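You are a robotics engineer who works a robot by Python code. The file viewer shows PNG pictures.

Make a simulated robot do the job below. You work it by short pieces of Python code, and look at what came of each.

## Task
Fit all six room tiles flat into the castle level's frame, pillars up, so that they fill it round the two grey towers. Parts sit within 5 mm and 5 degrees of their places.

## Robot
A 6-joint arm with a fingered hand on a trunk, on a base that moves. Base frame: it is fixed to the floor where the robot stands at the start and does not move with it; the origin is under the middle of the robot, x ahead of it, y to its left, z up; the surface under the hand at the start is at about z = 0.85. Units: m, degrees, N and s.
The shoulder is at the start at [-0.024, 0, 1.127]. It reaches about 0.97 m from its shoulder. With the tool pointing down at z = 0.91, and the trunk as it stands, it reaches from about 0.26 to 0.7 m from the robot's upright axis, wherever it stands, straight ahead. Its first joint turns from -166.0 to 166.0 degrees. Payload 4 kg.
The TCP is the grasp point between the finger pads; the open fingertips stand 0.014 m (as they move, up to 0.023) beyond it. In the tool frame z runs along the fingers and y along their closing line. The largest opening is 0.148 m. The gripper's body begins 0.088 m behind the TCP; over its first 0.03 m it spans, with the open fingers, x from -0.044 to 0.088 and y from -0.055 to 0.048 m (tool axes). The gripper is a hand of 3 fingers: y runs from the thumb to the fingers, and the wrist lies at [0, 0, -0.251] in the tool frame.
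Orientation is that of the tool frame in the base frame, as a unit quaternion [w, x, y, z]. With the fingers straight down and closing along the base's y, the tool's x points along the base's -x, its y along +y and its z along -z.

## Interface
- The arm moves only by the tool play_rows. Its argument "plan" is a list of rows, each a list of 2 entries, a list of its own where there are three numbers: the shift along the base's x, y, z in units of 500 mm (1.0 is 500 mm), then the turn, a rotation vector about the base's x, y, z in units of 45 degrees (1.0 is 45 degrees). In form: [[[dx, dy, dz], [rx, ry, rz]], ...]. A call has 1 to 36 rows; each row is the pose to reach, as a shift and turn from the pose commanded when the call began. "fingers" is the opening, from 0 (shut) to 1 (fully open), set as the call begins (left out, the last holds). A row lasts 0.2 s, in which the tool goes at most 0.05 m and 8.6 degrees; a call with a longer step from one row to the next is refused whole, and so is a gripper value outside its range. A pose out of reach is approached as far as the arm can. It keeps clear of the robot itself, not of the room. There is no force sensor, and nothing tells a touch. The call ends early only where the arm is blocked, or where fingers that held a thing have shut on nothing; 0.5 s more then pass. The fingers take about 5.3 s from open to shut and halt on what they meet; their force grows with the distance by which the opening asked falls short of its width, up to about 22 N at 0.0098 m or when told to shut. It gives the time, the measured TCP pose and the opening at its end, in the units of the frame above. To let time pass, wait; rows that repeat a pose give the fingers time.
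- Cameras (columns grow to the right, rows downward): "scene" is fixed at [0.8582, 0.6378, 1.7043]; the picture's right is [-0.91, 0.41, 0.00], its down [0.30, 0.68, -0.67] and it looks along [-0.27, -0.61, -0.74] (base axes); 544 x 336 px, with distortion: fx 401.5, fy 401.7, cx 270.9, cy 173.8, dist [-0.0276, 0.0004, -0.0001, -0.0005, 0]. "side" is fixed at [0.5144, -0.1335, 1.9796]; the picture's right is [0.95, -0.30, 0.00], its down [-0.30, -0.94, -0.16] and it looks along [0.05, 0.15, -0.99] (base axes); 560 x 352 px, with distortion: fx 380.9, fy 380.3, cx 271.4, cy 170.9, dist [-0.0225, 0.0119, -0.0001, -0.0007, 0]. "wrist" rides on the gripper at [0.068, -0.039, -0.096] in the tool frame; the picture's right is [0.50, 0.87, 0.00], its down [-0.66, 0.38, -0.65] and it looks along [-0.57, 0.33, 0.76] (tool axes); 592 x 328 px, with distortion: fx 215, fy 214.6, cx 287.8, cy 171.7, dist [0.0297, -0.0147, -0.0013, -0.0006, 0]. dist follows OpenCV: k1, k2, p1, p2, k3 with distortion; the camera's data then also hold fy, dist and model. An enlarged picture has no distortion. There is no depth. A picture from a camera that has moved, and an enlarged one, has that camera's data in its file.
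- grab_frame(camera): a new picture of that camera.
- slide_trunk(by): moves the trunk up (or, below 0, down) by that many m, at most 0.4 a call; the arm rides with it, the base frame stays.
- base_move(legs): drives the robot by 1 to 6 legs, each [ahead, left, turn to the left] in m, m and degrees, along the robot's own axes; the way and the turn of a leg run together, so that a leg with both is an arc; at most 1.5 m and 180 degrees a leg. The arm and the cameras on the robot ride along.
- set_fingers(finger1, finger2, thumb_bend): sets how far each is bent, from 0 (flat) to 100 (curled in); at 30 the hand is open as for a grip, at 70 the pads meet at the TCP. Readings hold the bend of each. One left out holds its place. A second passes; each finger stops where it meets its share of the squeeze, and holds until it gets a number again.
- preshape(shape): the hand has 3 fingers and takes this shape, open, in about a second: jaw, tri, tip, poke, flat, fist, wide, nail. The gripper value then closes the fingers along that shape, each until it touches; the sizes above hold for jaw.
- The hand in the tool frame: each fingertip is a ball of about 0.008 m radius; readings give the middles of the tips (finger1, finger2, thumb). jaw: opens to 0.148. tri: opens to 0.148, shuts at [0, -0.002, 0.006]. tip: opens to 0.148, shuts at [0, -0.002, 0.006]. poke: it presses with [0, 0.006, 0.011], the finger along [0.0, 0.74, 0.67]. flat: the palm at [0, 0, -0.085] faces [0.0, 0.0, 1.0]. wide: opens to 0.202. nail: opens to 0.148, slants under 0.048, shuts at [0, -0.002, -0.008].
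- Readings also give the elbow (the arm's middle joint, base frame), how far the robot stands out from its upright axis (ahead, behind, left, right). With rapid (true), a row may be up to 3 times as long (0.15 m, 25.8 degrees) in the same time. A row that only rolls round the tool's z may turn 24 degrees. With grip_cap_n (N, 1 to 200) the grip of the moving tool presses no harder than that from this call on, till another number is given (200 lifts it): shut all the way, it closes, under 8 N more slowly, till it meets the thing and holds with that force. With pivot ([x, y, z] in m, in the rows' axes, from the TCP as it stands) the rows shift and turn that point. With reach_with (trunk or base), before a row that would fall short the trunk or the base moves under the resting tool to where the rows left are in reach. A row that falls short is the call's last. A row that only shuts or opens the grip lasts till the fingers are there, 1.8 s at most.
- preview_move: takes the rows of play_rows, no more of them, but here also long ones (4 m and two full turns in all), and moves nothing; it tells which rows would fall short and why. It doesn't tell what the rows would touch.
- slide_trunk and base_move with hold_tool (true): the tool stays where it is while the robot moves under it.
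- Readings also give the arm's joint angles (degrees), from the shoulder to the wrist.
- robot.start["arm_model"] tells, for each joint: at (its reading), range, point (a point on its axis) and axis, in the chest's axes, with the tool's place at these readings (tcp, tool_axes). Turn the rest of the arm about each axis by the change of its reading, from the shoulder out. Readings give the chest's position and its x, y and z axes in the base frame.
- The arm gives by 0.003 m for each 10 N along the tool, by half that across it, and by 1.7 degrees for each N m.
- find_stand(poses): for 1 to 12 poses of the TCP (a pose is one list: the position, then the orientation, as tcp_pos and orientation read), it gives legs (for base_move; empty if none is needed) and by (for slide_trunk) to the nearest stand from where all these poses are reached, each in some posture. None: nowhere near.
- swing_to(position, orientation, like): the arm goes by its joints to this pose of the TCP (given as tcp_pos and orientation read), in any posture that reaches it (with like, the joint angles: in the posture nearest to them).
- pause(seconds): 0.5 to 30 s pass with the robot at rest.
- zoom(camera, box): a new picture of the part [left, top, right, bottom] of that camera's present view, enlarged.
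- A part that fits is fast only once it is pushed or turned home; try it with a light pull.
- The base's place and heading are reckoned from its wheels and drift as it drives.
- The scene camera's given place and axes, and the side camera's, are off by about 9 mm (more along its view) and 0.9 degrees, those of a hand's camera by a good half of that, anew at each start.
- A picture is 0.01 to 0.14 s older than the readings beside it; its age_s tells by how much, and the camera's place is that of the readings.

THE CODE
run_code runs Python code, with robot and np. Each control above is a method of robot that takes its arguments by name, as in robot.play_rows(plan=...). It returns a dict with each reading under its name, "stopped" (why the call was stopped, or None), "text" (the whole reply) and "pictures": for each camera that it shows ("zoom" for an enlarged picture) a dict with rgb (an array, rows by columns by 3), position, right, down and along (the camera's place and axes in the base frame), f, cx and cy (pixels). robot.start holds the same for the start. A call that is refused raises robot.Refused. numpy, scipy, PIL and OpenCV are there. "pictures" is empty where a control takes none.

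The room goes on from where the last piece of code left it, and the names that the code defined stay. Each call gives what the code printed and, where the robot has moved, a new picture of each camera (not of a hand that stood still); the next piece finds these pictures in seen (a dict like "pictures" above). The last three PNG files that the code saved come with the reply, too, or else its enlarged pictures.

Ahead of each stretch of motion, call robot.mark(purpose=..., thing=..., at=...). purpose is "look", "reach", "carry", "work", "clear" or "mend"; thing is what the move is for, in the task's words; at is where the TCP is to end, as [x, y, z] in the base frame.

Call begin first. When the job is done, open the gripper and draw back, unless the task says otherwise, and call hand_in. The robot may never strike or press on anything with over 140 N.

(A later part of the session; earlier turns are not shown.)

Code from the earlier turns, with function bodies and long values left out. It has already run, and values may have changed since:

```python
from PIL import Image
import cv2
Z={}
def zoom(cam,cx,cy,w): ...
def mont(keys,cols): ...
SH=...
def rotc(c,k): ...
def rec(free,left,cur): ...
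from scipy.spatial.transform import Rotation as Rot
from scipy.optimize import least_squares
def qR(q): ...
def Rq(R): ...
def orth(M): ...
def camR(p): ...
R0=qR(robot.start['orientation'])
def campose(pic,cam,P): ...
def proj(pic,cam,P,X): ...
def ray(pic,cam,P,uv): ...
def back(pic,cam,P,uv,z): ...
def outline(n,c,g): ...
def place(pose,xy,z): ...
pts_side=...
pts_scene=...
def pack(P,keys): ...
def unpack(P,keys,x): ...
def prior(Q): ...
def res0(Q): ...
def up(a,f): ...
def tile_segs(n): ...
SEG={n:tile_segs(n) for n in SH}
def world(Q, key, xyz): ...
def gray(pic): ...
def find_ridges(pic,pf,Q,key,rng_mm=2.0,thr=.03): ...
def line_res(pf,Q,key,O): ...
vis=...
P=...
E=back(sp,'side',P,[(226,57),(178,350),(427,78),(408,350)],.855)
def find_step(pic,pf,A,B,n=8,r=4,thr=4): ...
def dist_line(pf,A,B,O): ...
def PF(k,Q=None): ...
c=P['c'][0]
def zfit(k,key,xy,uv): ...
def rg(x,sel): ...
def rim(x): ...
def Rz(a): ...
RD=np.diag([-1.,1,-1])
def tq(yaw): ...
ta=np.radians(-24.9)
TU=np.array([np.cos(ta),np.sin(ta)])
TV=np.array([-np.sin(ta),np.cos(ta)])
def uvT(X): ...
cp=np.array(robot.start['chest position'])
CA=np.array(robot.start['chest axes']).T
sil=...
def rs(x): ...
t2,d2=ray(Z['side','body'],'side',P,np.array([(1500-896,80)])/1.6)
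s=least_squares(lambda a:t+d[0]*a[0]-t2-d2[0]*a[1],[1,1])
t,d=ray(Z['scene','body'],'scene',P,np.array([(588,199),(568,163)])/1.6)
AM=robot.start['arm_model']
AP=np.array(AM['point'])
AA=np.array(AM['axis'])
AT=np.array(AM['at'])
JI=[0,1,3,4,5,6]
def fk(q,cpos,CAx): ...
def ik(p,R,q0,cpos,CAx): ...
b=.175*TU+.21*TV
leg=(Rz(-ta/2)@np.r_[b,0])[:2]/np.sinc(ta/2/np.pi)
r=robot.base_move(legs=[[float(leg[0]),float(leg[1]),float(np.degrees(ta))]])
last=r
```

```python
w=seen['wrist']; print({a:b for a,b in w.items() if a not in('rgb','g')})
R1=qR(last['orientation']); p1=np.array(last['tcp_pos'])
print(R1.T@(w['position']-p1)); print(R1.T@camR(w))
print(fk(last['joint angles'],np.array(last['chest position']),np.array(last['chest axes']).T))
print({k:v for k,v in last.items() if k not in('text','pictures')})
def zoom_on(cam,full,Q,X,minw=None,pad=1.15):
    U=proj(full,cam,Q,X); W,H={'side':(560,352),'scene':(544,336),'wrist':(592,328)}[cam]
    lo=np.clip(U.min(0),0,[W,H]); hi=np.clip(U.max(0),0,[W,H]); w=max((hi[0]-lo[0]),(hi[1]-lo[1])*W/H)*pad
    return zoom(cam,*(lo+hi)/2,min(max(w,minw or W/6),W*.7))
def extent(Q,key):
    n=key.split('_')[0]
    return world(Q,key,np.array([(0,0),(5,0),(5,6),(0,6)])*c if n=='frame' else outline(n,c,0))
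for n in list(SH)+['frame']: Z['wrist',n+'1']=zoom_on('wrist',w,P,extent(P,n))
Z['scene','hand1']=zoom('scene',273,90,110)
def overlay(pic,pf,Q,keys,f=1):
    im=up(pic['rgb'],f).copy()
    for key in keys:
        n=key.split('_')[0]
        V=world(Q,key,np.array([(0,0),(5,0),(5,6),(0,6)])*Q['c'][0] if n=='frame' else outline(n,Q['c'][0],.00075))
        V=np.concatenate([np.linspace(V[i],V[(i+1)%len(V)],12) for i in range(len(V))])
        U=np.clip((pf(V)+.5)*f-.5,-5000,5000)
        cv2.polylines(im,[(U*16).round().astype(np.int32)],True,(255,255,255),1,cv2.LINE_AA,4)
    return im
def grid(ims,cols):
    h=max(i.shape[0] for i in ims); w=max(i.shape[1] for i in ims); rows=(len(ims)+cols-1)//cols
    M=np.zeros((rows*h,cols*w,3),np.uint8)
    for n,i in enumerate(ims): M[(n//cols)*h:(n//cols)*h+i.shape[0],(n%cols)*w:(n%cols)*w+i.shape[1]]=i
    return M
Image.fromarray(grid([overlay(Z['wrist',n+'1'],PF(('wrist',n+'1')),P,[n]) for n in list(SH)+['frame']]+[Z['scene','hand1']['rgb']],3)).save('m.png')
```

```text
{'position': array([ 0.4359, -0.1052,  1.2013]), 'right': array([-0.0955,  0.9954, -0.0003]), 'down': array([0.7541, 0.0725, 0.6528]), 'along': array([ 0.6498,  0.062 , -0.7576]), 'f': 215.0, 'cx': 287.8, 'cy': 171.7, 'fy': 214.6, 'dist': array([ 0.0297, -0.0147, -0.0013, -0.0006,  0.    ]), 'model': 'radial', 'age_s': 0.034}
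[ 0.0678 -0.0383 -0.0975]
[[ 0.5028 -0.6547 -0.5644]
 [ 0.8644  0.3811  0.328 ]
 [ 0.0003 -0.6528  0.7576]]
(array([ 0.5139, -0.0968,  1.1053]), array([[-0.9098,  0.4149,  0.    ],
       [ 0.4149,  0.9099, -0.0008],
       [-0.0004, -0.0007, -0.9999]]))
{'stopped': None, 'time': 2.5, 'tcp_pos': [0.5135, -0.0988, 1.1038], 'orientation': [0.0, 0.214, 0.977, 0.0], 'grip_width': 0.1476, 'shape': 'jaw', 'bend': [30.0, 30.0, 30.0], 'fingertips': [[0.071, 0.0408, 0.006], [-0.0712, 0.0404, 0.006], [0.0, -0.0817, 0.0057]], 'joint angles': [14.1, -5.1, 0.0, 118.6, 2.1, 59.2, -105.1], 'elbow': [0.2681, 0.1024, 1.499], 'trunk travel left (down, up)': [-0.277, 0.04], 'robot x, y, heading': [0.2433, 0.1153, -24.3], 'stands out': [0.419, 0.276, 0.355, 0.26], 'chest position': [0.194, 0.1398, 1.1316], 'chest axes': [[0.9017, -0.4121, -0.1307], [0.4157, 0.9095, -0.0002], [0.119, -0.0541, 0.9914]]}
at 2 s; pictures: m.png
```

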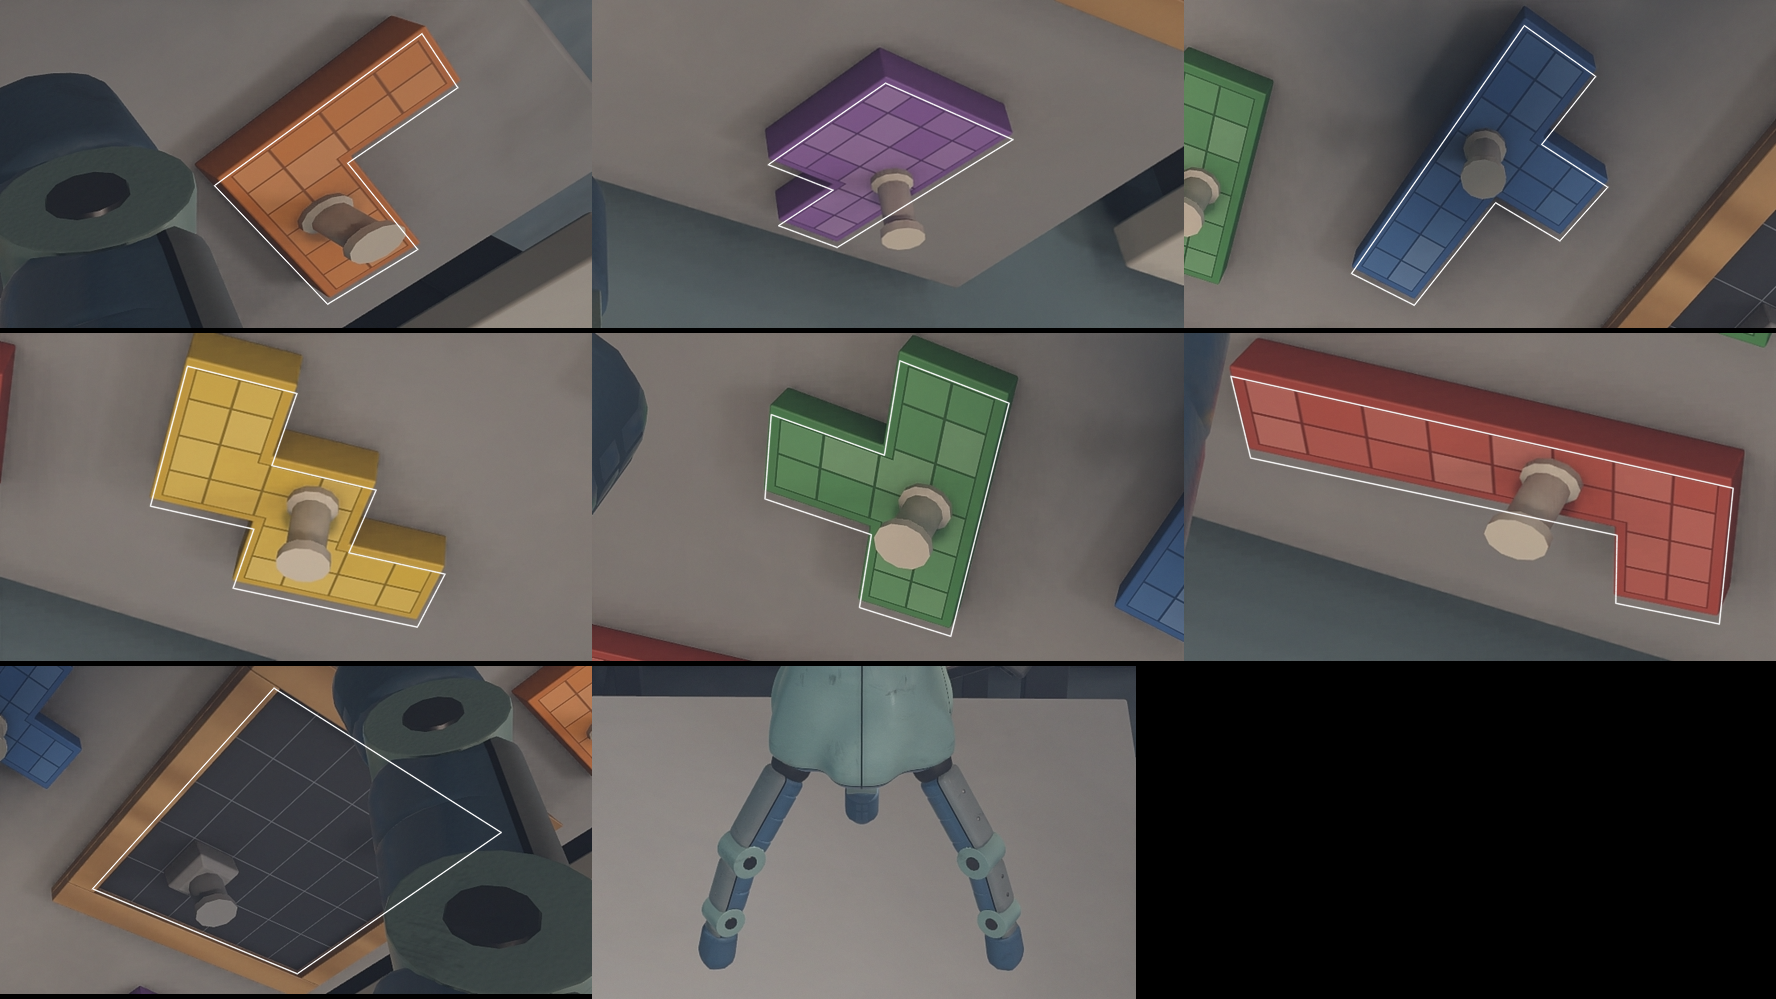

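```python
CWt=np.array([.068,-.039,-.096]); CWR=orth(R1.T@camR(w)+R0.T@camR(robot.start['pictures']['wrist']))
ST={}; OBS=[]; PTS=[]
def add_stop(name,r,wp,stand):
    Rr=qR(r['orientation']); pr=np.array(r['tcp_pos']); Rc=camR(wp)@CWR.T; pc=np.array(wp['position'])-Rc@CWt
    ST[name]=dict(r=r,p=(pr+pc)/2,R=orth(Rr+Rc),pr=pr,pc=pc,Rr=Rr,Rc=Rc,stand=stand,full=wp)
    P['T'+name]=np.zeros(6)
def odo(Q,stand,p,R):
    if stand=='A': return p,R
    o=Q['odo'+stand]; M=Rz(o[2]); C=np.array([.3,.1,0]); return C+M@(p-C)+np.r_[o[:2],0],M@R
def tool(Q,name):
    s=ST[name]; d=Q['T'+name]
    return odo(Q,s['stand'],s['p']+d[:3],Rot.from_rotvec(d[3:]).as_matrix()@s['R'])
def PFS(pic,cam,stop,Q,held=False):
    if cam=='wrist':
        q=dict(pic); q['position']=CWt; q['right'],q['down'],q['along']=CWR.T
        if held: return lambda X:proj(q,cam,Q,np.atleast_2d(X)@RD)
        p,R=tool(Q,stop); return lambda X:proj(q,cam,Q,(np.atleast_2d(X)-p)@R)
    if held:
        p,R=tool(Q,stop); return lambda X:proj(pic,cam,Q,p+np.atleast_2d(X)@RD@R.T)
    return lambda X:proj(pic,cam,Q,X)
# held things: pose in the 'upright tool' axes (tool axes times RD), origin at the TCP
def isheld(key): return '_h' in key
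def add_obs(pic,cam,stop,key,rng=2.5):
    o=dict(pic=pic,cam=cam,stop=stop,key=key); redo(o,rng); OBS.append(o); return o
def redo(o,rng): o['O']=find_ridges(o['pic'],PFS(o['pic'],o['cam'],o['stop'],P,isheld(o['key'])),P,o['key'],rng)
def ores(o,Q): return line_res(PFS(o['pic'],o['cam'],o['stop'],Q,isheld(o['key'])),Q,o['key'],o['O']) if len(o['O']) else np.zeros(0)
def odeps(o):
    d={'cam_'+o['cam'],o['key'],'c','zt','zf','zp'}
    if (o['cam']=='wrist')!=isheld(o['key']): d|={'T'+o['stop'],'odo'+ST[o['stop']]['stand']}
    return d
def pres(o,Q):
    X=o['X'] if o['key']=='tips_h' else world(Q,o['key'],[0,0,Q['zp'][0]-Q['zt'][0]])
    return (PFS(o['pic'],o['cam'],o['stop'],Q,isheld(o['key']))(X)-o['uv']).ravel()/o['sig']
SIG={'cam_side':np.r_[.005,.005,.008,[np.radians(.55)]*3],'cam_scene':np.r_[.005,.005,.008,[np.radians(.55)]*3],'cam_wrist':np.r_[.005,.005,.006,[np.radians(.4)]*3],'odo':np.r_[.004,.004,np.radians(.4)],'T':np.r_[[.0006]*3,[np.radians(.08)]*3]}
def blocks():
    B=[(odeps(o),lambda Q,o=o:ores(o,Q)/.35) for o in OBS if len(o['O'])]+[(odeps(o),lambda Q,o=o:pres(o,Q)) for o in PTS]
    B=[(d,lambda Q,f=f:rob(f(Q))) for d,f in B]
    for k in P:
        sg=SIG.get(k,SIG['odo'] if k.startswith('odo') else SIG['T'] if k.startswith('T') else None)
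        if sg is not None: B.append(({k},lambda Q,k=k,sg=sg:Q[k]/sg))
    B.append(({'c'},lambda Q:(Q['c']-.04)/.00005))
    return B
def rob(r): return np.sign(r)*2*np.sqrt(np.log1p((r/2)**2)) if ROB else np.sign(r)*np.sqrt(8*(np.sqrt(1+(r/2)**2)-1))
ROB=True
def solve(keys=None,robust=True):
    global P,ROB
    ROB=robust
    keys=keys or [k for k in P if k!='g']
    B=[b for b in blocks() if b[0]&set(keys)]
    def f(x): Q=unpack(P,keys,x); return np.concatenate([b[1](Q) for b in B])
    def jac(x):
        Q=unpack(P,keys,x); r0=[b[1](Q) for b in B]; off=np.r_[0,np.cumsum([len(r) for r in r0])]; J=np.zeros((off[-1],len(x))); j=0
        for k in keys:
            for i in range(len(Q[k])):
                Q2=dict(Q); Q2[k]=Q[k].copy(); Q2[k][i]+=1e-7
                for m,b in enumerate(B):
                    if k in b[0]: J[off[m]:off[m+1],j]=(b[1](Q2)-r0[m])/1e-7
                j+=1
        return J
    s=least_squares(f,pack(P,keys),jac=jac,x_scale=.001,max_nfev=40,ftol=1e-5); P=unpack(P,keys,s.x)
    sd=np.sqrt(np.diag(np.linalg.pinv(s.jac.T@s.jac,rcond=1e-15))); return unpack(P,keys,sd)
def report(obs):
    for o in obs:
        r=ores(o,P); print('  ',o['cam'],o['stop'],o['key'],len(r),np.median(abs(r)).round(2) if len(r) else '',int((abs(r)>1.5).sum()))
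P['odo0']=np.zeros(3)
add_stop('0',robot.start,robot.start['pictures']['wrist'],'0'); add_stop('1',last,w,'A')
for k,n in vis: add_obs(Z[k],k[0],'0',n)
new=[add_obs(Z['wrist',n+'1'],'wrist','1',n,7) for n in list(SH)+['frame']]
FT=np.array(robot.start['fingertips'])@RD
PTS+=[dict(pic=Z['scene','hand0'],cam='scene',stop='0',key='tips_h',X=FT,uv=np.array([(955-592,245),(781-592,296),(784-592,181)]),sig=2),
dict(pic=Z['side','hand0'],cam='side',stop='0',key='tips_h',X=FT[1:],uv=np.array([(360,52),(302,288)]),sig=2),
dict(pic=Z['scene','hand1'],cam='scene',stop='1',key='tips_h',X=FT,uv=np.array([(1005,953),(717,952),(862,808)])-(592,666),sig=2),
dict(pic=Z['wrist','full0'],cam='wrist',stop='0',key='tips_h',X=FT,uv=np.array([(1100,258),(700,622),(262,268)])/2.5,sig=2.5)]
for cam,D in (('side',pts_side),('scene',pts_scene)):
    for n,(uv,off,pt) in D.items(): PTS.append(dict(pic=Z[cam,n],cam=cam,stop='0',key=n,uv=np.array(pt)-off,sig=1))
import time; t0=time.time()
solve(robust=False)
for o in new: redo(o,2)
sd=solve(); report(new); print(time.time()-t0)
for k in P: print(k,P[k],sd[k])
for o in PTS[:4]: print(pres(o,P)*o['sig'])
```

```text
wrist 1 orange 14 0.2 0
   wrist 1 purple 26 0.14 0
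   wrist 1 blue 23 0.14 0
   wrist 1 yellow 21 0.27 0
   wrist 1 green 16 0.1 0
   wrist 1 red 24 0.18 0
   wrist 1 frame 70 0.11 0
1.1660277843475342
cam_side [-0.0033 -0.0042  0.0096 -0.0045 -0.0028  0.0006] [0.001  0.0012 0.0013 0.0008 0.0008 0.0032]
cam_scene [ 0.0076 -0.0065 -0.0015  0.0146  0.0029  0.0059] [0.0027 0.0008 0.0015 0.0003 0.0022 0.0024]
cam_wrist [ 0.0062 -0.0094  0.0072 -0.0032 -0.0042  0.011 ] [0.0006 0.0006 0.0005 0.001  0.0022 0.0025]
c [0.04] [0.]
g [0.0007] [0.0007]
zt [0.8676] [0.0008]
zp [0.8966] [0.0008]
zf [0.8604] [0.0008]
orange [ 0.5708  0.2971 -0.505 ] [0.0014 0.0009 0.0033]
purple [ 0.9715  0.0937 -0.5182] [0.0011 0.0017 0.0033]
blue [ 0.6027 -0.097  -0.5264] [0.0007 0.0008 0.0033]
yellow [ 0.8165 -0.1514 -0.2714] [0.0008 0.0012 0.0033]
green [ 0.6344 -0.2341 -0.3405] [0.0009 0.0009 0.0033]
red [ 0.7613 -0.3195 -0.2486] [0.0011 0.0011 0.0033]
frame [ 0.563   0.0772 -0.4218] [0.0009 0.0008 0.0032]
odo0 [-0.0029 -0.0009 -0.0022] [0.0009 0.001  0.0019]
T0 [-0.0001 -0.     -0.0007  0.0007  0.     -0.    ] [0.0006 0.0006 0.0004 0.001  0.001  0.0014]
T1 [ 0.0002 -0.      0.0007 -0.0005  0.0002 -0.0003] [0.0006 0.0006 0.0004 0.001  0.001  0.0013]
[-1.0461 -0.0316 -0.2088 -1.5633  0.3538 -0.3825]
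[-2.7284  4.542  -2.4057 -2.0631]
[-0.8912 -0.3595  0.5312 -0.5848 -0.1809  0.5801]
[-3.706  -0.6709  0.3447  1.0411  4.2303 -0.716 ]
at 2 s; pictures: none, as the robot has not moved
```

```python
def yaw_of(R): M=R@RD; return np.degrees(np.arctan2(M[1,0]-M[0,1],M[0,0]+M[1,1]))
def tilt_of(R):
    z=-R[:,2]; return np.degrees(np.array([-z[1],z[0]]))
def mkR(s): return Rot.from_rotvec(np.radians([s[4],s[5],0])).as_matrix()@Rz(np.radians(s[3]))@RD
pp,RR=tool(P,'1')
CMD=np.r_[pp,yaw_of(RR),0,0]   # x,y,z,yaw,tilt about x,tilt about y
def timed(path,vmax=.2,wmax=40,ramp=.6,tmin=0):
    path=np.array(path); d=np.diff(path,axis=0)
    dt=np.maximum(np.linalg.norm(d[:,:3],axis=1)/vmax,np.linalg.norm(d[:,3:],axis=1)/wmax)+1e-9
    s=np.r_[0,np.cumsum(dt)]; L=s[-1]; ramp=min(ramp,max(L,.2)); T=L+ramp
    n=max(int(np.ceil(max(T,tmin)/.2-1e-6)),1)
    t=np.linspace(0,T,2001); v=np.clip(np.minimum(t,T-t)/ramp,0,1); v=v*v*(3-2*v); S=np.cumsum(v); S*=L/S[-1]
    ss=np.interp(np.linspace(0,T,n+1)[1:],t,S)
    return np.stack([np.interp(ss,s,path[:,i]) for i in range(6)],1)
def line(a,b,n=50): return np.linspace(a,b,n)
def sm(x): x=np.clip(x,0,1); return x*x*(3-2*x)
def arch(a,b,ztop,za,zb,n=400):
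    # straight up to za, over at ztop with rounded corners, straight down from zb
    a=np.array(a,float); b=np.array(b,float); t=np.linspace(0,1,n); za=max(za,a[2]); zb=max(zb,b[2])
    M=a+(b-a)*sm(t)[:,None]
    up_=np.sin(np.clip(t/.3,0,1)*np.pi/2); dn=np.sin(np.clip((1-t)/.3,0,1)*np.pi/2)
    M[:,2]=np.where(t<.5,za+(ztop-za)*up_,zb+(ztop-zb)*dn)
    return np.r_[line(a,M[0],30),M,line(M[-1],b,30)]
def play(S,**kw):
    global CMD,last
    S=np.atleast_2d(S); Rc=mkR(CMD); plan=[]; prev=np.zeros(3)
    for s in S:
        rv=Rot.from_matrix(mkR(s)@Rc.T).as_rotvec(); a=np.linalg.norm(rv)
        if a>1e-6 and np.linalg.norm(rv*(1-2*np.pi/a)-prev)<np.linalg.norm(rv-prev): rv=rv*(1-2*np.pi/a)
        prev=rv
        plan.append([[float(x) for x in (s[:3]-CMD[:3])/.5],[float(x) for x in np.degrees(rv)/45]])
    r=robot.play_rows(plan=plan,**kw); last=r; CMD=S[-1].copy()
    R=qR(r['orientation'])
    print('rows',len(plan),'t',r['time'],'stopped',r['stopped'],'| cmd',CMD,'| err mm',((np.array(r['tcp_pos'])-CMD[:3])*1000).round(1),'yaw',round((yaw_of(R)-CMD[3]+180)%360-180,2),'tilt',tilt_of(R).round(2),'| w',r['grip_width'],r['bend'],'q',r['joint angles'])
    return r
def stop(name,stand):
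    wp=robot.grab_frame(camera='wrist')['pictures']['wrist']; add_stop(name,last,wp,stand); ST[name]['cmd']=CMD.copy(); return wp
def fl(x): return [float(a) for a in x]
goal=np.r_[P['blue'][:2],.928,-68,0,0]
robot.mark(purpose='reach',thing='blue room tile',at=fl([*goal[:2],.889]))
t=np.linspace(0,1,200); path=CMD+(goal-CMD)*sm(t/.85)[:,None]; path[:,2]=CMD[2]+(goal[2]-CMD[2])*sm(t)
r=play(timed(path,tmin=3.4),fingers=.3)
print(r['text'])
```

```text
rows 17 t 6.1 stopped None | cmd [  0.6027  -0.097    0.928  -68.       0.       0.    ] | err mm [-1.5  1.2  0.1] yaw 0.17 tilt [ 0. -0.] | w 0.0443 [58.0, 58.0, 59.0] q [5.9, 21.0, 0.0, 116.4, 1.4, 35.4, -53.7]
time: 6.1
tcp_pos: [0.6012, -0.0958, 0.9281]
orientation: [0.0, 0.558, 0.83, 0.0]
grip_width: 0.0443
shape: jaw
bend: [58.0, 58.0, 59.0]
fingertips: [[0.0261, 0.0154, 0.0058], [-0.026, 0.0142, 0.0059], [-0.0004, -0.0308, 0.0055]]
joint angles: [5.9, 21.0, 0.0, 116.4, 1.4, 35.4, -53.7]
elbow: [0.4061, 0.0236, 1.4403]
joints allow a turn about the tool's z of: [220.0, -120.0]
trunk travel left (down, up): [-0.277, 0.04]
robot x, y, heading: [0.2436, 0.1154, -24.3]
stands out: [0.485, 0.277, 0.354, 0.26]
chest position: [0.1939, 0.1398, 1.1315]
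chest axes: [[0.9017, -0.4123, -0.1304], [0.4159, 0.9094, 0.0], [0.1186, -0.0542, 0.9915]]
at 6 s; pictures: scene, wrist, side
```

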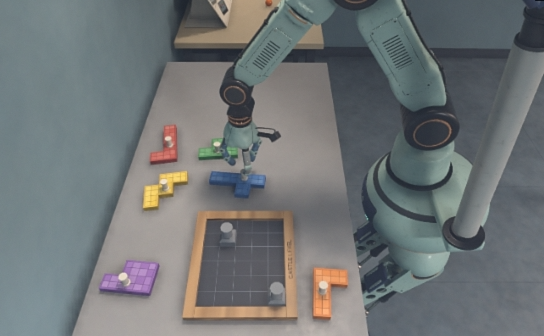

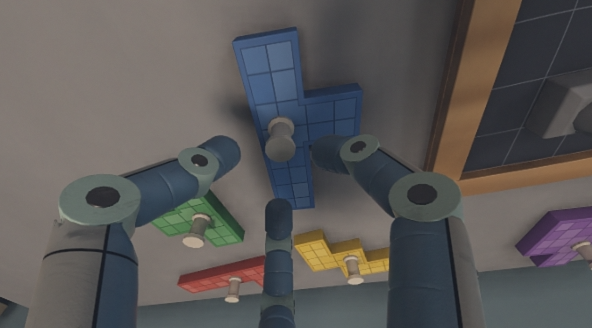

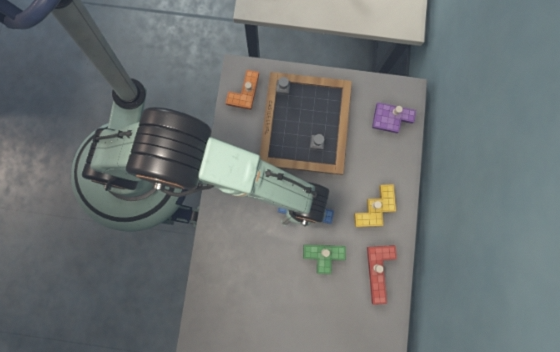

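```python
wp=stop('2','A')
print(ST['2']['pr'],ST['2']['pc'],fk(last['joint angles'],np.array(last['chest position']),np.array(last['chest axes']).T)[0])
def look(name,keys,rng=3,cam='wrist',full=None,minw=None):
    W,H={'side':(560,352),'scene':(544,336),'wrist':(592,328)}[cam]
    full=ST[name]['full'] if cam=='wrist' else robot.start['pictures'][cam]; new=[]
    for key in keys:
        n=key.split('_')[0]
        X=np.r_[extent(P,key),world(P,key,SEG[n][:,:2]*c)]
        if cam=='wrist' and not isheld(key):
            p,R=tool(P,name); Y=((X-p)@R-CWt)@CWR; X=X[(Y[:,2]>.02)&(np.hypot(Y[:,0],Y[:,1])<1.7*Y[:,2])]
            if len(X)<6: continue
        U=PFS(full,cam,name,P,isheld(key))(X); U=U[(U[:,0]>0)&(U[:,1]>0)&(U[:,0]<W)&(U[:,1]<H)]
        if len(U)<6: continue
        lo=U.min(0); hi=U.max(0); w=max((hi[0]-lo[0]),(hi[1]-lo[1])*W/H)*1.12
        pic=zoom(cam,*(lo+hi)/2,max(w,minw or W/6)) if w<W*.8 else (full if cam=='wrist' else robot.grab_frame(camera=cam)['pictures'][cam])
        new.append(add_obs(pic,cam,name,key,rng))
    return new
def show(obs,extra=[],fn='m.png',cols=3,f=1):
    Image.fromarray(grid([overlay(o['pic'],PFS(o['pic'],o['cam'],o['stop'],P,isheld(o['key'])),P,[o['key']],f) for o in obs]+extra,cols)).save(fn)
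new=look('2',['blue','green','yellow','red','purple','frame'],3)
solve(robust=False)
for o in new: redo(o,1.5)
sd=solve(); report(new)
for k in ['cam_wrist','zt','zp','zf','blue','frame','T0','T1','T2']: print(k,P[k],sd[k])
p,R=tool(P,'2'); print(p,yaw_of(R),tilt_of(R),(P['blue'][:2]-p[:2])*1000)
Z['scene','hand2']=zoom('scene',243,160,100); Z['wrist','f2']=zoom('wrist',280,175,220)
def draw_tips(pic,cam,name,f=1):
    im=up(pic['rgb'],f).copy(); pf=PFS(pic,cam,name,P,True)
    g=np.random.default_rng(0).normal(size=(1500,3)); g/=np.linalg.norm(g,axis=1)[:,None]
    for t in np.array(ST[name]['r']['fingertips'])@RD:
        h=cv2.convexHull((((pf(t+.008*g)+.5)*f-.5)*16).astype(np.int32)); cv2.polylines(im,[h],True,(255,80,80),1,cv2.LINE_AA,4)
    return im
show(new)
Image.fromarray(grid([draw_tips(Z['scene','hand2'],'scene','2',2),draw_tips(Z['wrist','f2'],'wrist','2',2)],1)).save('m2.png')
```

```text
[ 0.6012 -0.0958  0.9281] [ 0.6006 -0.0976  0.9281] [ 0.6014 -0.095   0.9272]
   wrist 2 blue 20 0.16 0
   wrist 2 green 12 0.06 0
   wrist 2 yellow 19 0.21 0
   wrist 2 red 18 0.08 0
   wrist 2 purple 20 0.12 0
   wrist 2 frame 11 0.08 0
cam_wrist [ 0.0066 -0.0092  0.0072 -0.0029 -0.0044  0.0106] [0.0006 0.0006 0.0005 0.0008 0.0021 0.0024]
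zt [0.8677] [0.0007]
zp [0.8966] [0.0008]
zf [0.8605] [0.0007]
blue [ 0.6026 -0.0964 -0.5255] [0.0006 0.0006 0.0031]
frame [ 0.5628  0.0778 -0.4209] [0.0008 0.0006 0.003 ]
T0 [-0.0001 -0.     -0.0008  0.001  -0.0001  0.    ] [0.0006 0.0006 0.0004 0.0008 0.0008 0.0014]
T1 [-0.      0.0002  0.0007 -0.0002 -0.      0.0004] [0.0005 0.0005 0.0004 0.0008 0.0008 0.001 ]
T2 [ 0.0003 -0.0003  0.0001 -0.0001  0.0008 -0.0007] [0.0005 0.0005 0.0004 0.0008 0.0008 0.001 ]
[ 0.6012 -0.097   0.9282] -67.95573534025297 [0.0735 0.1204] [1.4204 0.6033]
at 6 s; pictures: m.png, m2.png
```

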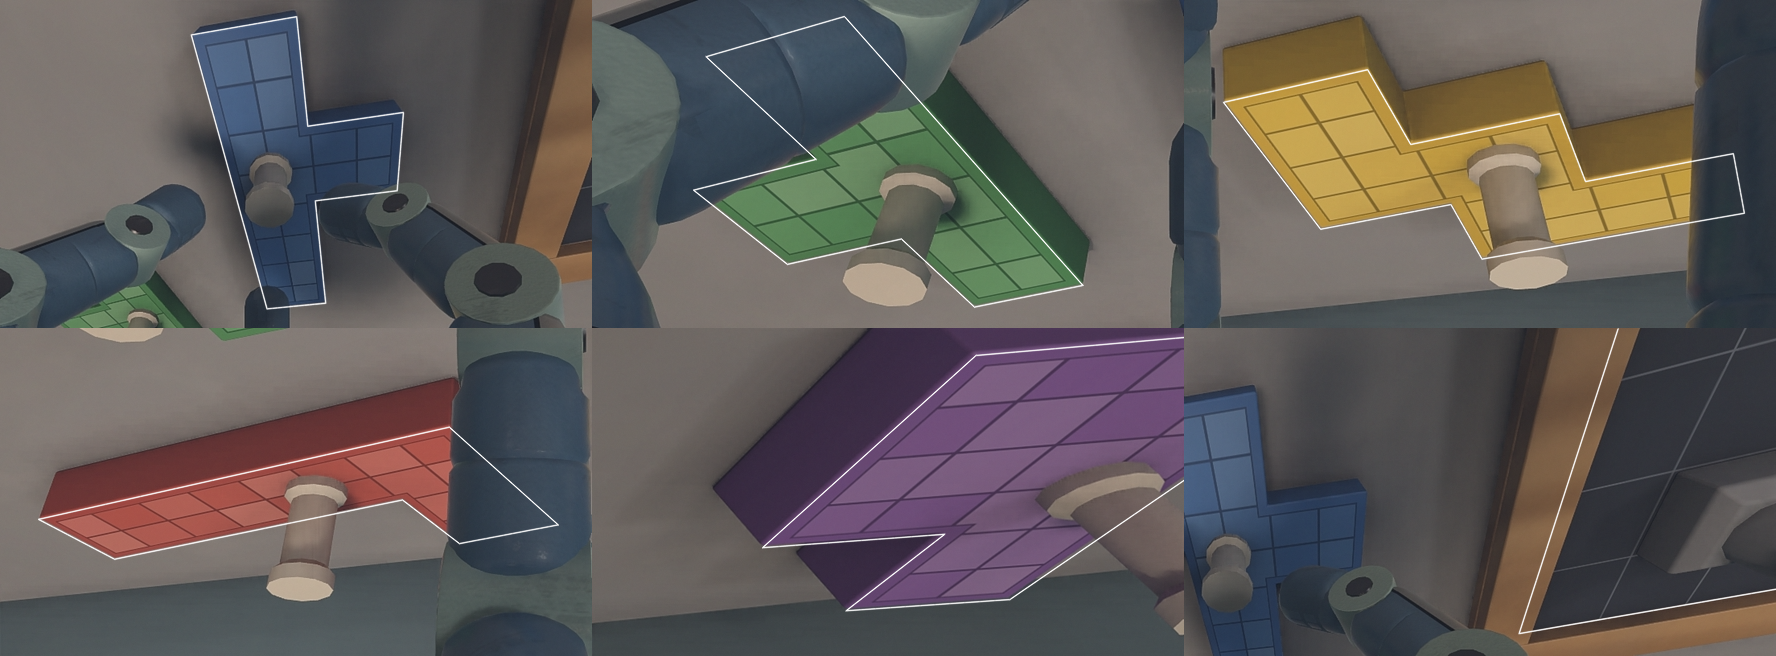

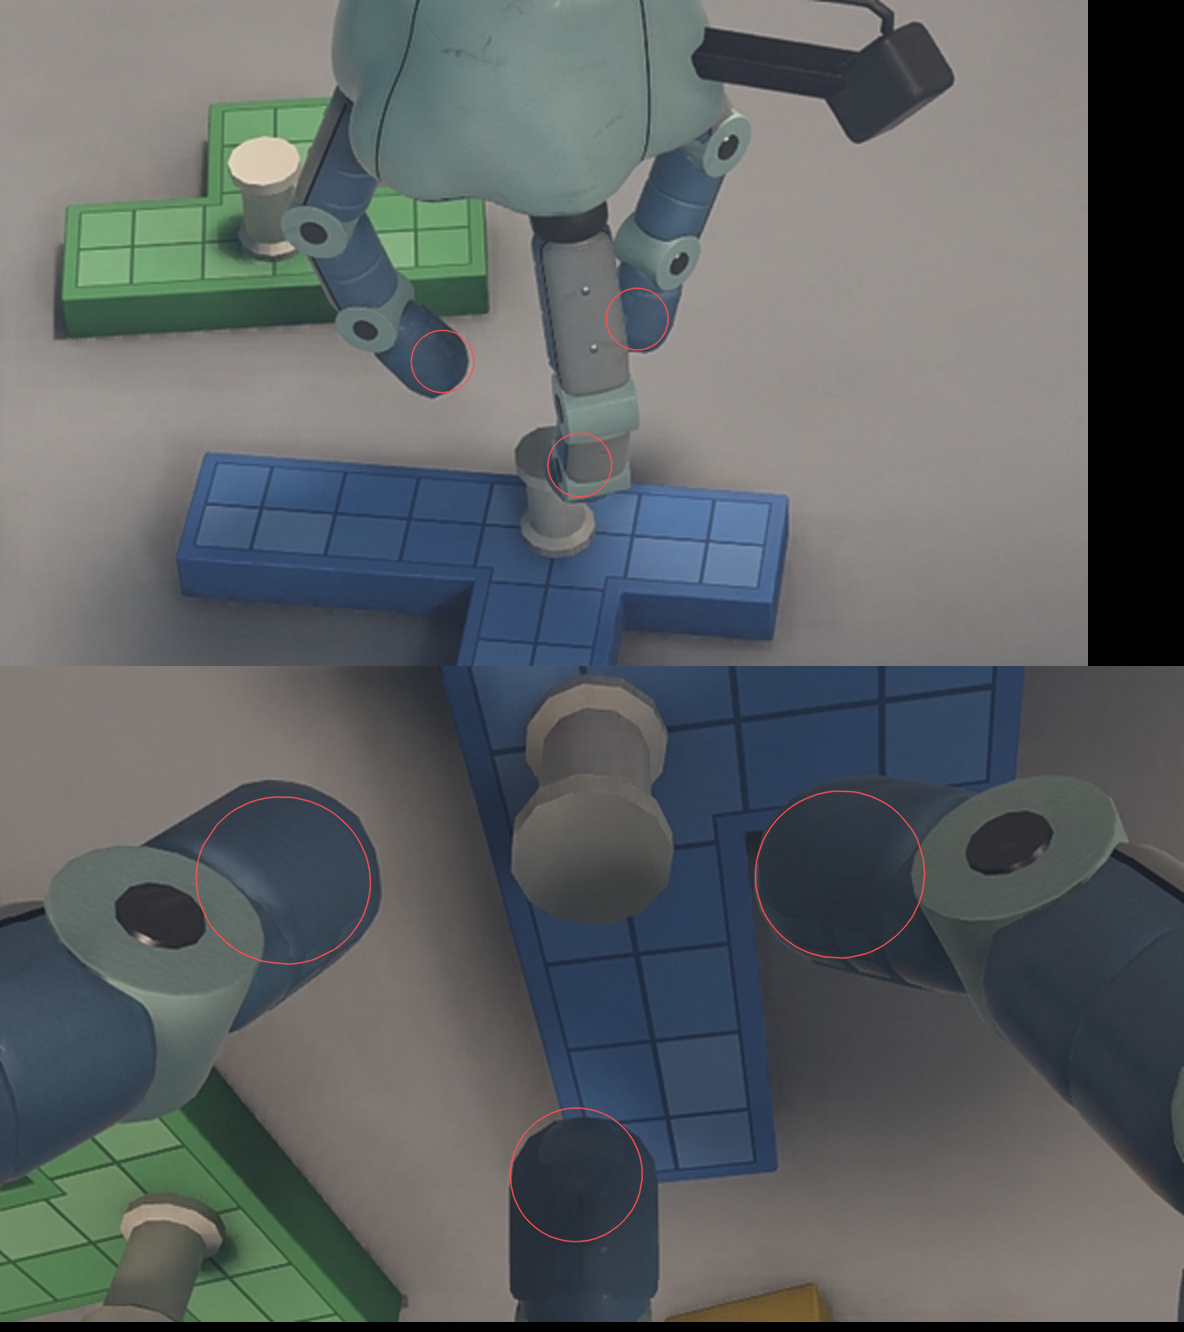

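```python
def grasp(n,name,dz=.0225,off=np.zeros(2)):
    p,R=tool(P,name)
    g=CMD.copy(); g[:2]+=P[n][:2]-p[:2]-(Rz(np.radians(CMD[3]))@np.r_[off,0])[:2]; g[2]+=P['zt'][0]+dz-p[2]
    robot.mark(purpose='reach',thing=n+' room tile',at=fl(g[:3]))
    t=np.linspace(0,1,100); path=CMD+(g-CMD)*sm(t/.5)[:,None]; path[:,2]=CMD[2]+(g[2]-CMD[2])*t
    play(timed(path,vmax=.08,ramp=.4))
    play([CMD],fingers=0)
    print(last['fingertips'])
grasp('blue','2')
print(last['text'])
```

```text
rows 5 t 7.5 stopped None | cmd [  0.6041  -0.0964   0.89   -68.       0.       0.    ] | err mm [ 0.1  1.1 -0.2] yaw 0.17 tilt [ 0. -0.] | w 0.0443 [58.0, 58.0, 59.0] q [5.7, 25.6, 0.0, 116.6, 1.5, 30.4, -53.7]
rows 1 t 9.6 stopped None | cmd [  0.6041  -0.0964   0.89   -68.       0.       0.    ] | err mm [ 0.2  1.3 -0.2] yaw 0.17 tilt [ 0. -0.] | w 0.0093 [71.0, 71.0, 72.0] q [5.7, 25.6, 0.0, 116.7, 1.5, 30.4, -53.6]
[[0.0067, 0.0048, 0.0028], [-0.0081, 0.0043, 0.0017], [-0.0005, -0.0027, 0.0015]]
time: 9.6
tcp_pos: [0.6043, -0.0951, 0.8898]
orientation: [0.0, 0.558, 0.83, 0.0]
grip_width: 0.0093
shape: jaw
bend: [71.0, 71.0, 72.0]
fingertips: [[0.0067, 0.0048, 0.0028], [-0.0081, 0.0043, 0.0017], [-0.0005, -0.0027, 0.0015]]
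joint angles: [5.7, 25.6, 0.0, 116.7, 1.5, 30.4, -53.6]
elbow: [0.4272, 0.0075, 1.4204]
joints allow a turn about the tool's z of: [220.0, -120.0]
trunk travel left (down, up): [-0.277, 0.04]
robot x, y, heading: [0.2436, 0.1154, -24.3]
stands out: [0.474, 0.277, 0.354, 0.26]
chest position: [0.1938, 0.1398, 1.1316]
chest axes: [[0.9017, -0.4123, -0.1304], [0.4158, 0.9094, 0.0], [0.1186, -0.0542, 0.9915]]
at 10 s; pictures: scene, wrist, side
```

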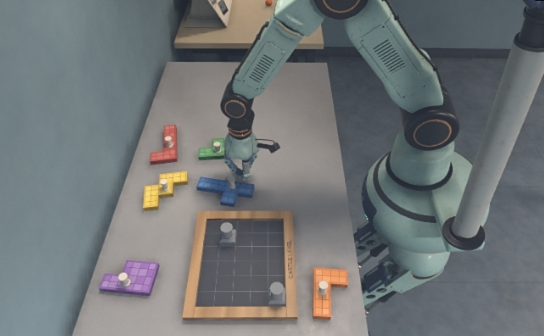

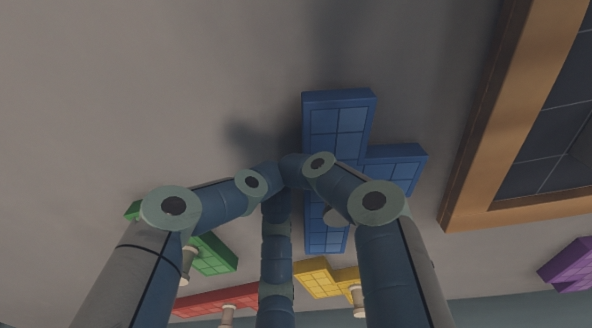

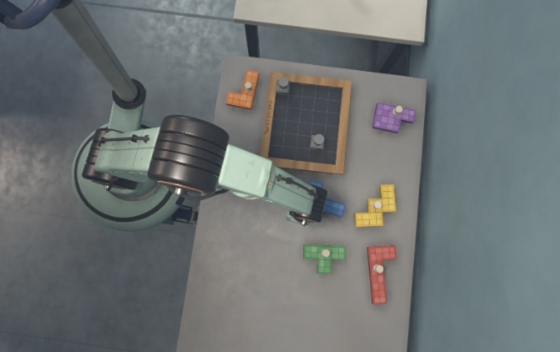

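```python
wp=stop('3','A')
Z['scene','hand3']=zoom('scene',232,178,90); Z['wrist','f3']=zoom('wrist',320,172,320); Z['wrist','f3b']=zoom('wrist',295,185,130)
X=back(seen['scene'],'scene',P,[(197,188),(254,184)],P['zt'][0]); print(X)
Image.fromarray(grid([draw_tips(Z['scene','hand3'],'scene','3',1.5),draw_tips(Z['wrist','f3'],'wrist','3',1.5),draw_tips(Z['wrist','f3b'],'wrist','3',1.5)],2)).save('m2.png')
```

```text
[[ 0.7361 -0.1165  0.8677]
 [ 0.5858 -0.0648  0.8677]]
at 10 s; pictures: m2.png
```

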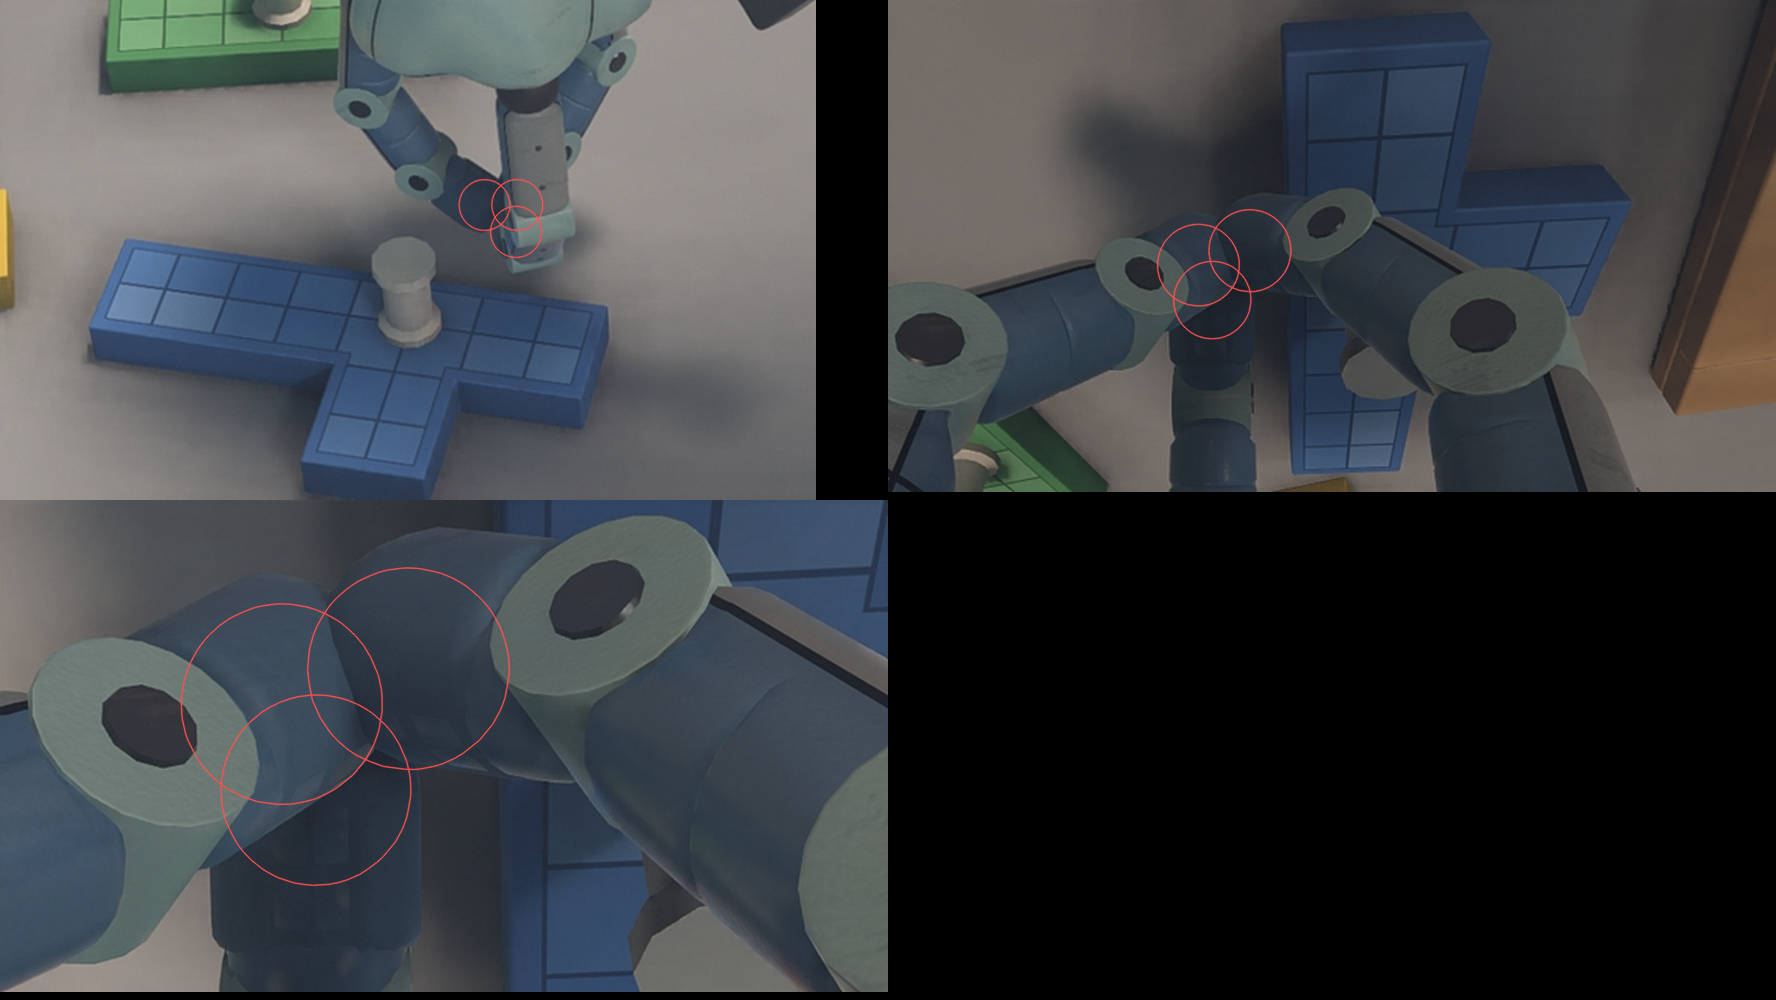

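```python
k=('scene','hand3')
uv={5:(91,323),6:(127,239),7:(608,308),3:(303,459),2:(430,475),0:(586,391)}
s=least_squares(lambda x:(PF(k)(place(x,outline('blue',c,.00075)[list(uv)],P['zt'][0]))-np.array(list(uv.values()))/1.5).ravel(),P['blue'],x_scale=.001)
P['blue_1']=s.x; print(s.x,abs(s.fun).max())
new=[add_obs(Z[k],'scene','3','blue_1',2),add_obs(Z['wrist','f3'],'wrist','3','blue_1',2.5)]+look('3',['green','yellow','purple'],3)
solve(robust=False)
for o in new: redo(o,1.5)
sd=solve(); report(new)
p,R=tool(P,'3'); print(P['blue_1'],p,'pillar in tool axes',R.T@(np.r_[P['blue_1'][:2],P['zt'][0]]-p))
X=back(Z[k],'scene',P,np.array([(383,298),(431,295)])/1.5,P['zt'][0]+.012); print('shaft',np.linalg.norm(X[0]-X[1]))
X=back(Z[k],'scene',P,np.array([(372,258),(436,256)])/1.5,P['zp'][0]); print('cap',np.linalg.norm(X[0]-X[1]))
print(ST['3']['pr'],ST['3']['pc'],CMD)
```

```text
[ 0.6436 -0.0818 -0.6033] 3.5384987099719467
   scene 3 blue_1 24 0.11 0
   wrist 3 blue_1 16 0.24 0
   wrist 3 green 5 0.12 0
   wrist 3 yellow 12 0.16 0
   wrist 3 purple 12 0.14 0
[ 0.6449 -0.0818 -0.6094] [ 0.6034 -0.0961  0.8909] pillar in tool axes [-0.0024  0.0439  0.0236]
shaft 0.014919829918620106
cap 0.019689547539022637
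[ 0.6043 -0.0951  0.8898] [ 0.6033 -0.0963  0.8904] [  0.6041  -0.0964   0.89   -68.       0.       0.    ]
at 10 s; pictures: 086_zoom.png, 087_zoom.png, 088_zoom.png
```

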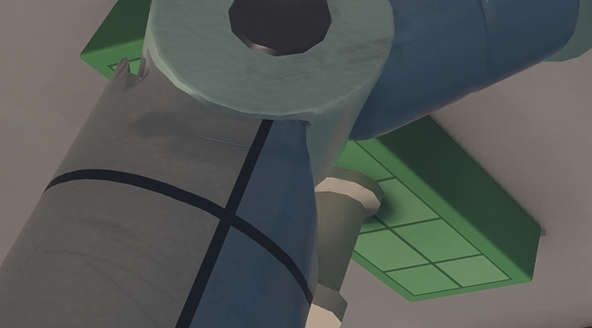

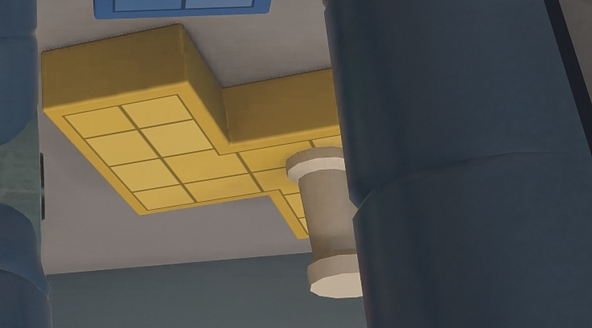

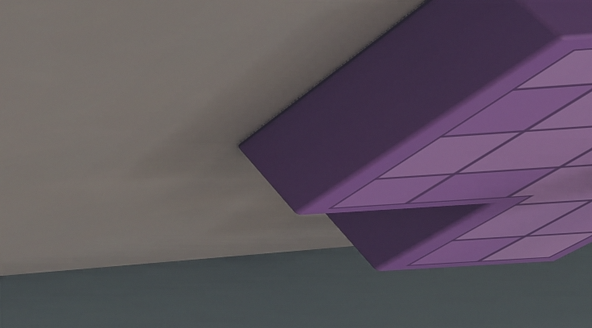

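```python
p,R=tool(P,'3')
g=CMD.copy(); g[:2]+=P['blue_1'][:2]-p[:2]; g[2]-=.001
robot.mark(purpose='mend',thing='blue room tile',at=fl(g[:3]))
S=timed(line(CMD,g),vmax=.06,ramp=.5)
play(np.r_[[CMD]*5,S],fingers=.3)
wp=stop('4','A')
new=look('4',['blue_1','yellow','purple','frame'],3)
solve(robust=False)
for o in new: redo(o,1.5)
sd=solve(); report(new)
p,R=tool(P,'4'); print('pillar in tool axes',R.T@(np.r_[P['blue_1'][:2],P['zt'][0]]-p), last['fingertips'])
Z['scene','hand4']=zoom('scene',232,178,90); Z['wrist','f4']=zoom('wrist',280,175,200)
Image.fromarray(grid([draw_tips(Z['scene','hand4'],'scene','4',1.5),draw_tips(Z['wrist','f4'],'wrist','4',1.5)],2)).save('m2.png')
```

```text
rows 12 t 13.0 stopped None | cmd [  0.6457  -0.0821   0.889  -68.       0.       0.    ] | err mm [-0.2  0.5  0.9] yaw 0.17 tilt [ 0. -0.] | w 0.0443 [58.0, 58.0, 58.0] q [1.5, 28.7, 0.0, 110.4, 0.4, 33.5, -48.5]
   wrist 4 blue_1 11 0.12 0
   wrist 4 yellow 14 0.07 0
   wrist 4 purple 15 0.08 0
   wrist 4 frame 7 0.15 0
pillar in tool axes [ 0.0001 -0.0003  0.0216] [[0.0259, 0.0148, 0.0059], [-0.0257, 0.0147, 0.006], [0.0001, -0.0307, 0.0059]]
at 13 s; pictures: scene, wrist, side, m2.png
```

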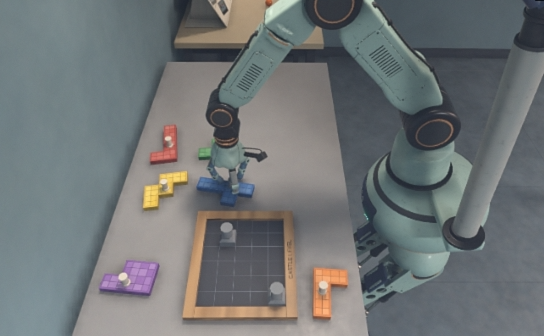

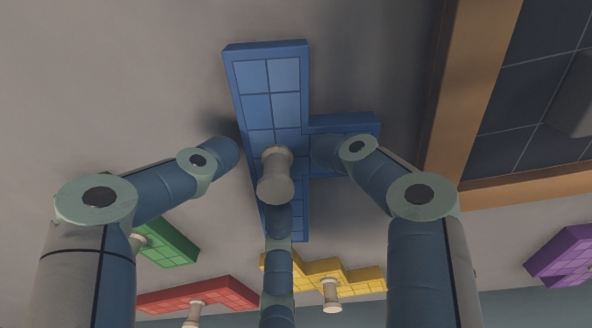

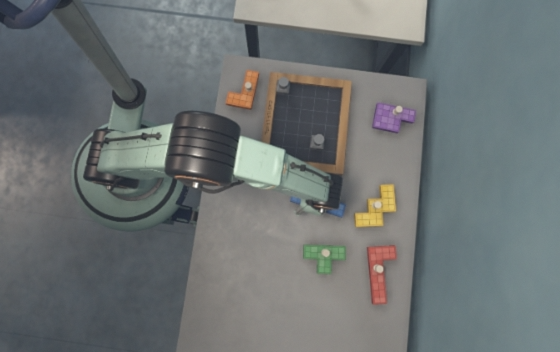

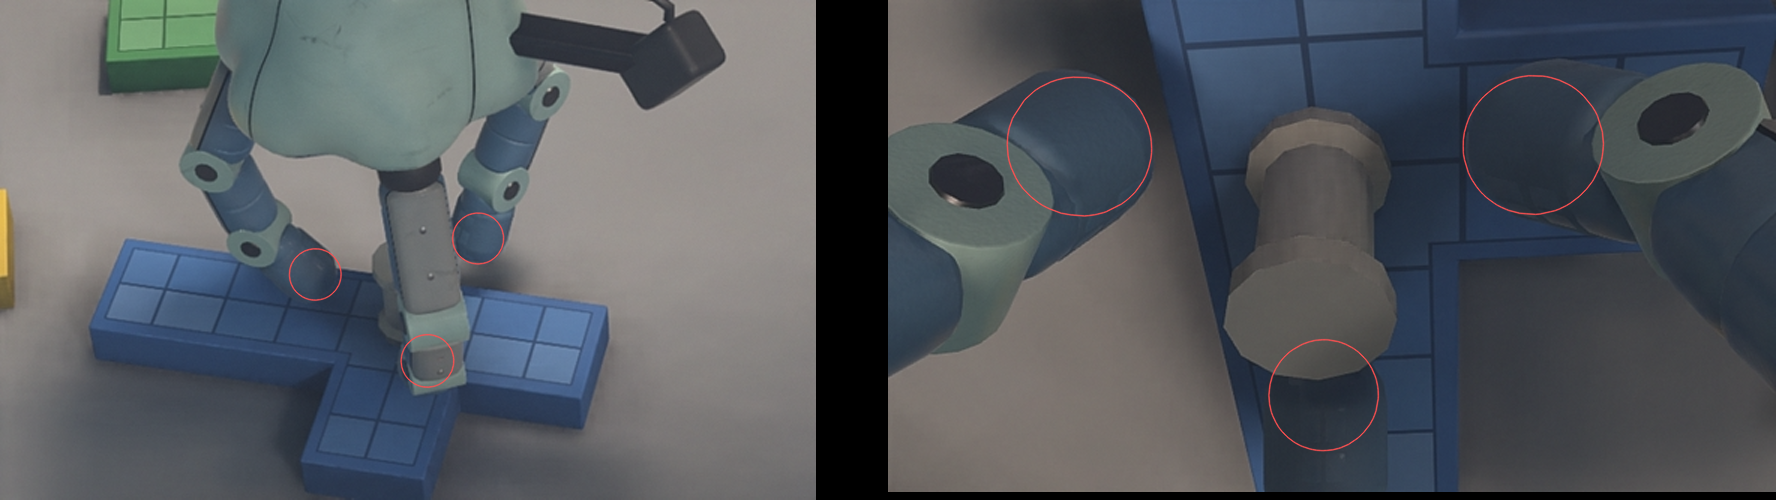

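```python
robot.mark(purpose='reach',thing='blue room tile',at=fl(CMD[:3]))
play([CMD],fingers=.0125/.148)
print(last['fingertips'])
def held_from(key,name):
    p,R=tool(P,name); M=R@RD; q=P[key]
    X=M.T@(np.r_[q[:2],P['zt'][0]]-p); return np.r_[X[:2],q[2]-np.radians(yaw_of(R)),X[2],0,0]
def hshow(h): return 'xyz mm %s yaw %.2f tilt %s'%((h[[0,1,3]]*1000).round(2),np.degrees(h[2]),np.degrees(h[4:]).round(2))
wp=stop('5','A')
P['blue_h5']=held_from('blue_1','5'); print('before',hshow(P['blue_h5']))
new=look('5',['blue_h5','yellow','purple','frame'],4)+look('5',['blue_h5'],4,'scene')
solve(robust=False)
for o in new: redo(o,1.5)
sd=solve(); report(new); print('after',hshow(P['blue_h5']),'sd',hshow(sd['blue_h5']))
Z['wrist','f5']=zoom('wrist',280,175,160)
show([new[0],new[-1]],[draw_tips(Z['wrist','f5'],'wrist','5',1.5)],cols=2,f=1.5)
```

```text
rows 1 t 14.1 stopped None | cmd [  0.6457  -0.0821   0.889  -68.       0.       0.    ] | err mm [-0.4  0.3  0.8] yaw 0.17 tilt [ 0. -0.] | w 0.0163 [68.0, 68.0, 66.0] q [1.6, 28.7, 0.0, 110.5, 0.4, 33.4, -48.6]
[[0.0115, 0.0069, 0.0053], [-0.0119, 0.007, 0.0051], [0.0009, -0.0139, 0.0049]]
before xyz mm [ -0.32  -0.24 -22.04] yaw 32.93 tilt [0. 0.]
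   wrist 5 blue_h5 11 0.09 0
   wrist 5 yellow 11 0.09 0
   wrist 5 purple 15 0.08 0
   wrist 5 frame 7 0.27 0
   scene 5 blue_h5 23 0.06 0
after xyz mm [  0.74  -0.54 -21.49] yaw 33.17 tilt [-0.44 -0.05] sd xyz mm [0.38 0.5  0.6 ] yaw 0.18 tilt [0.21 0.13]
at 14 s; pictures: scene, wrist, side, m.png
```

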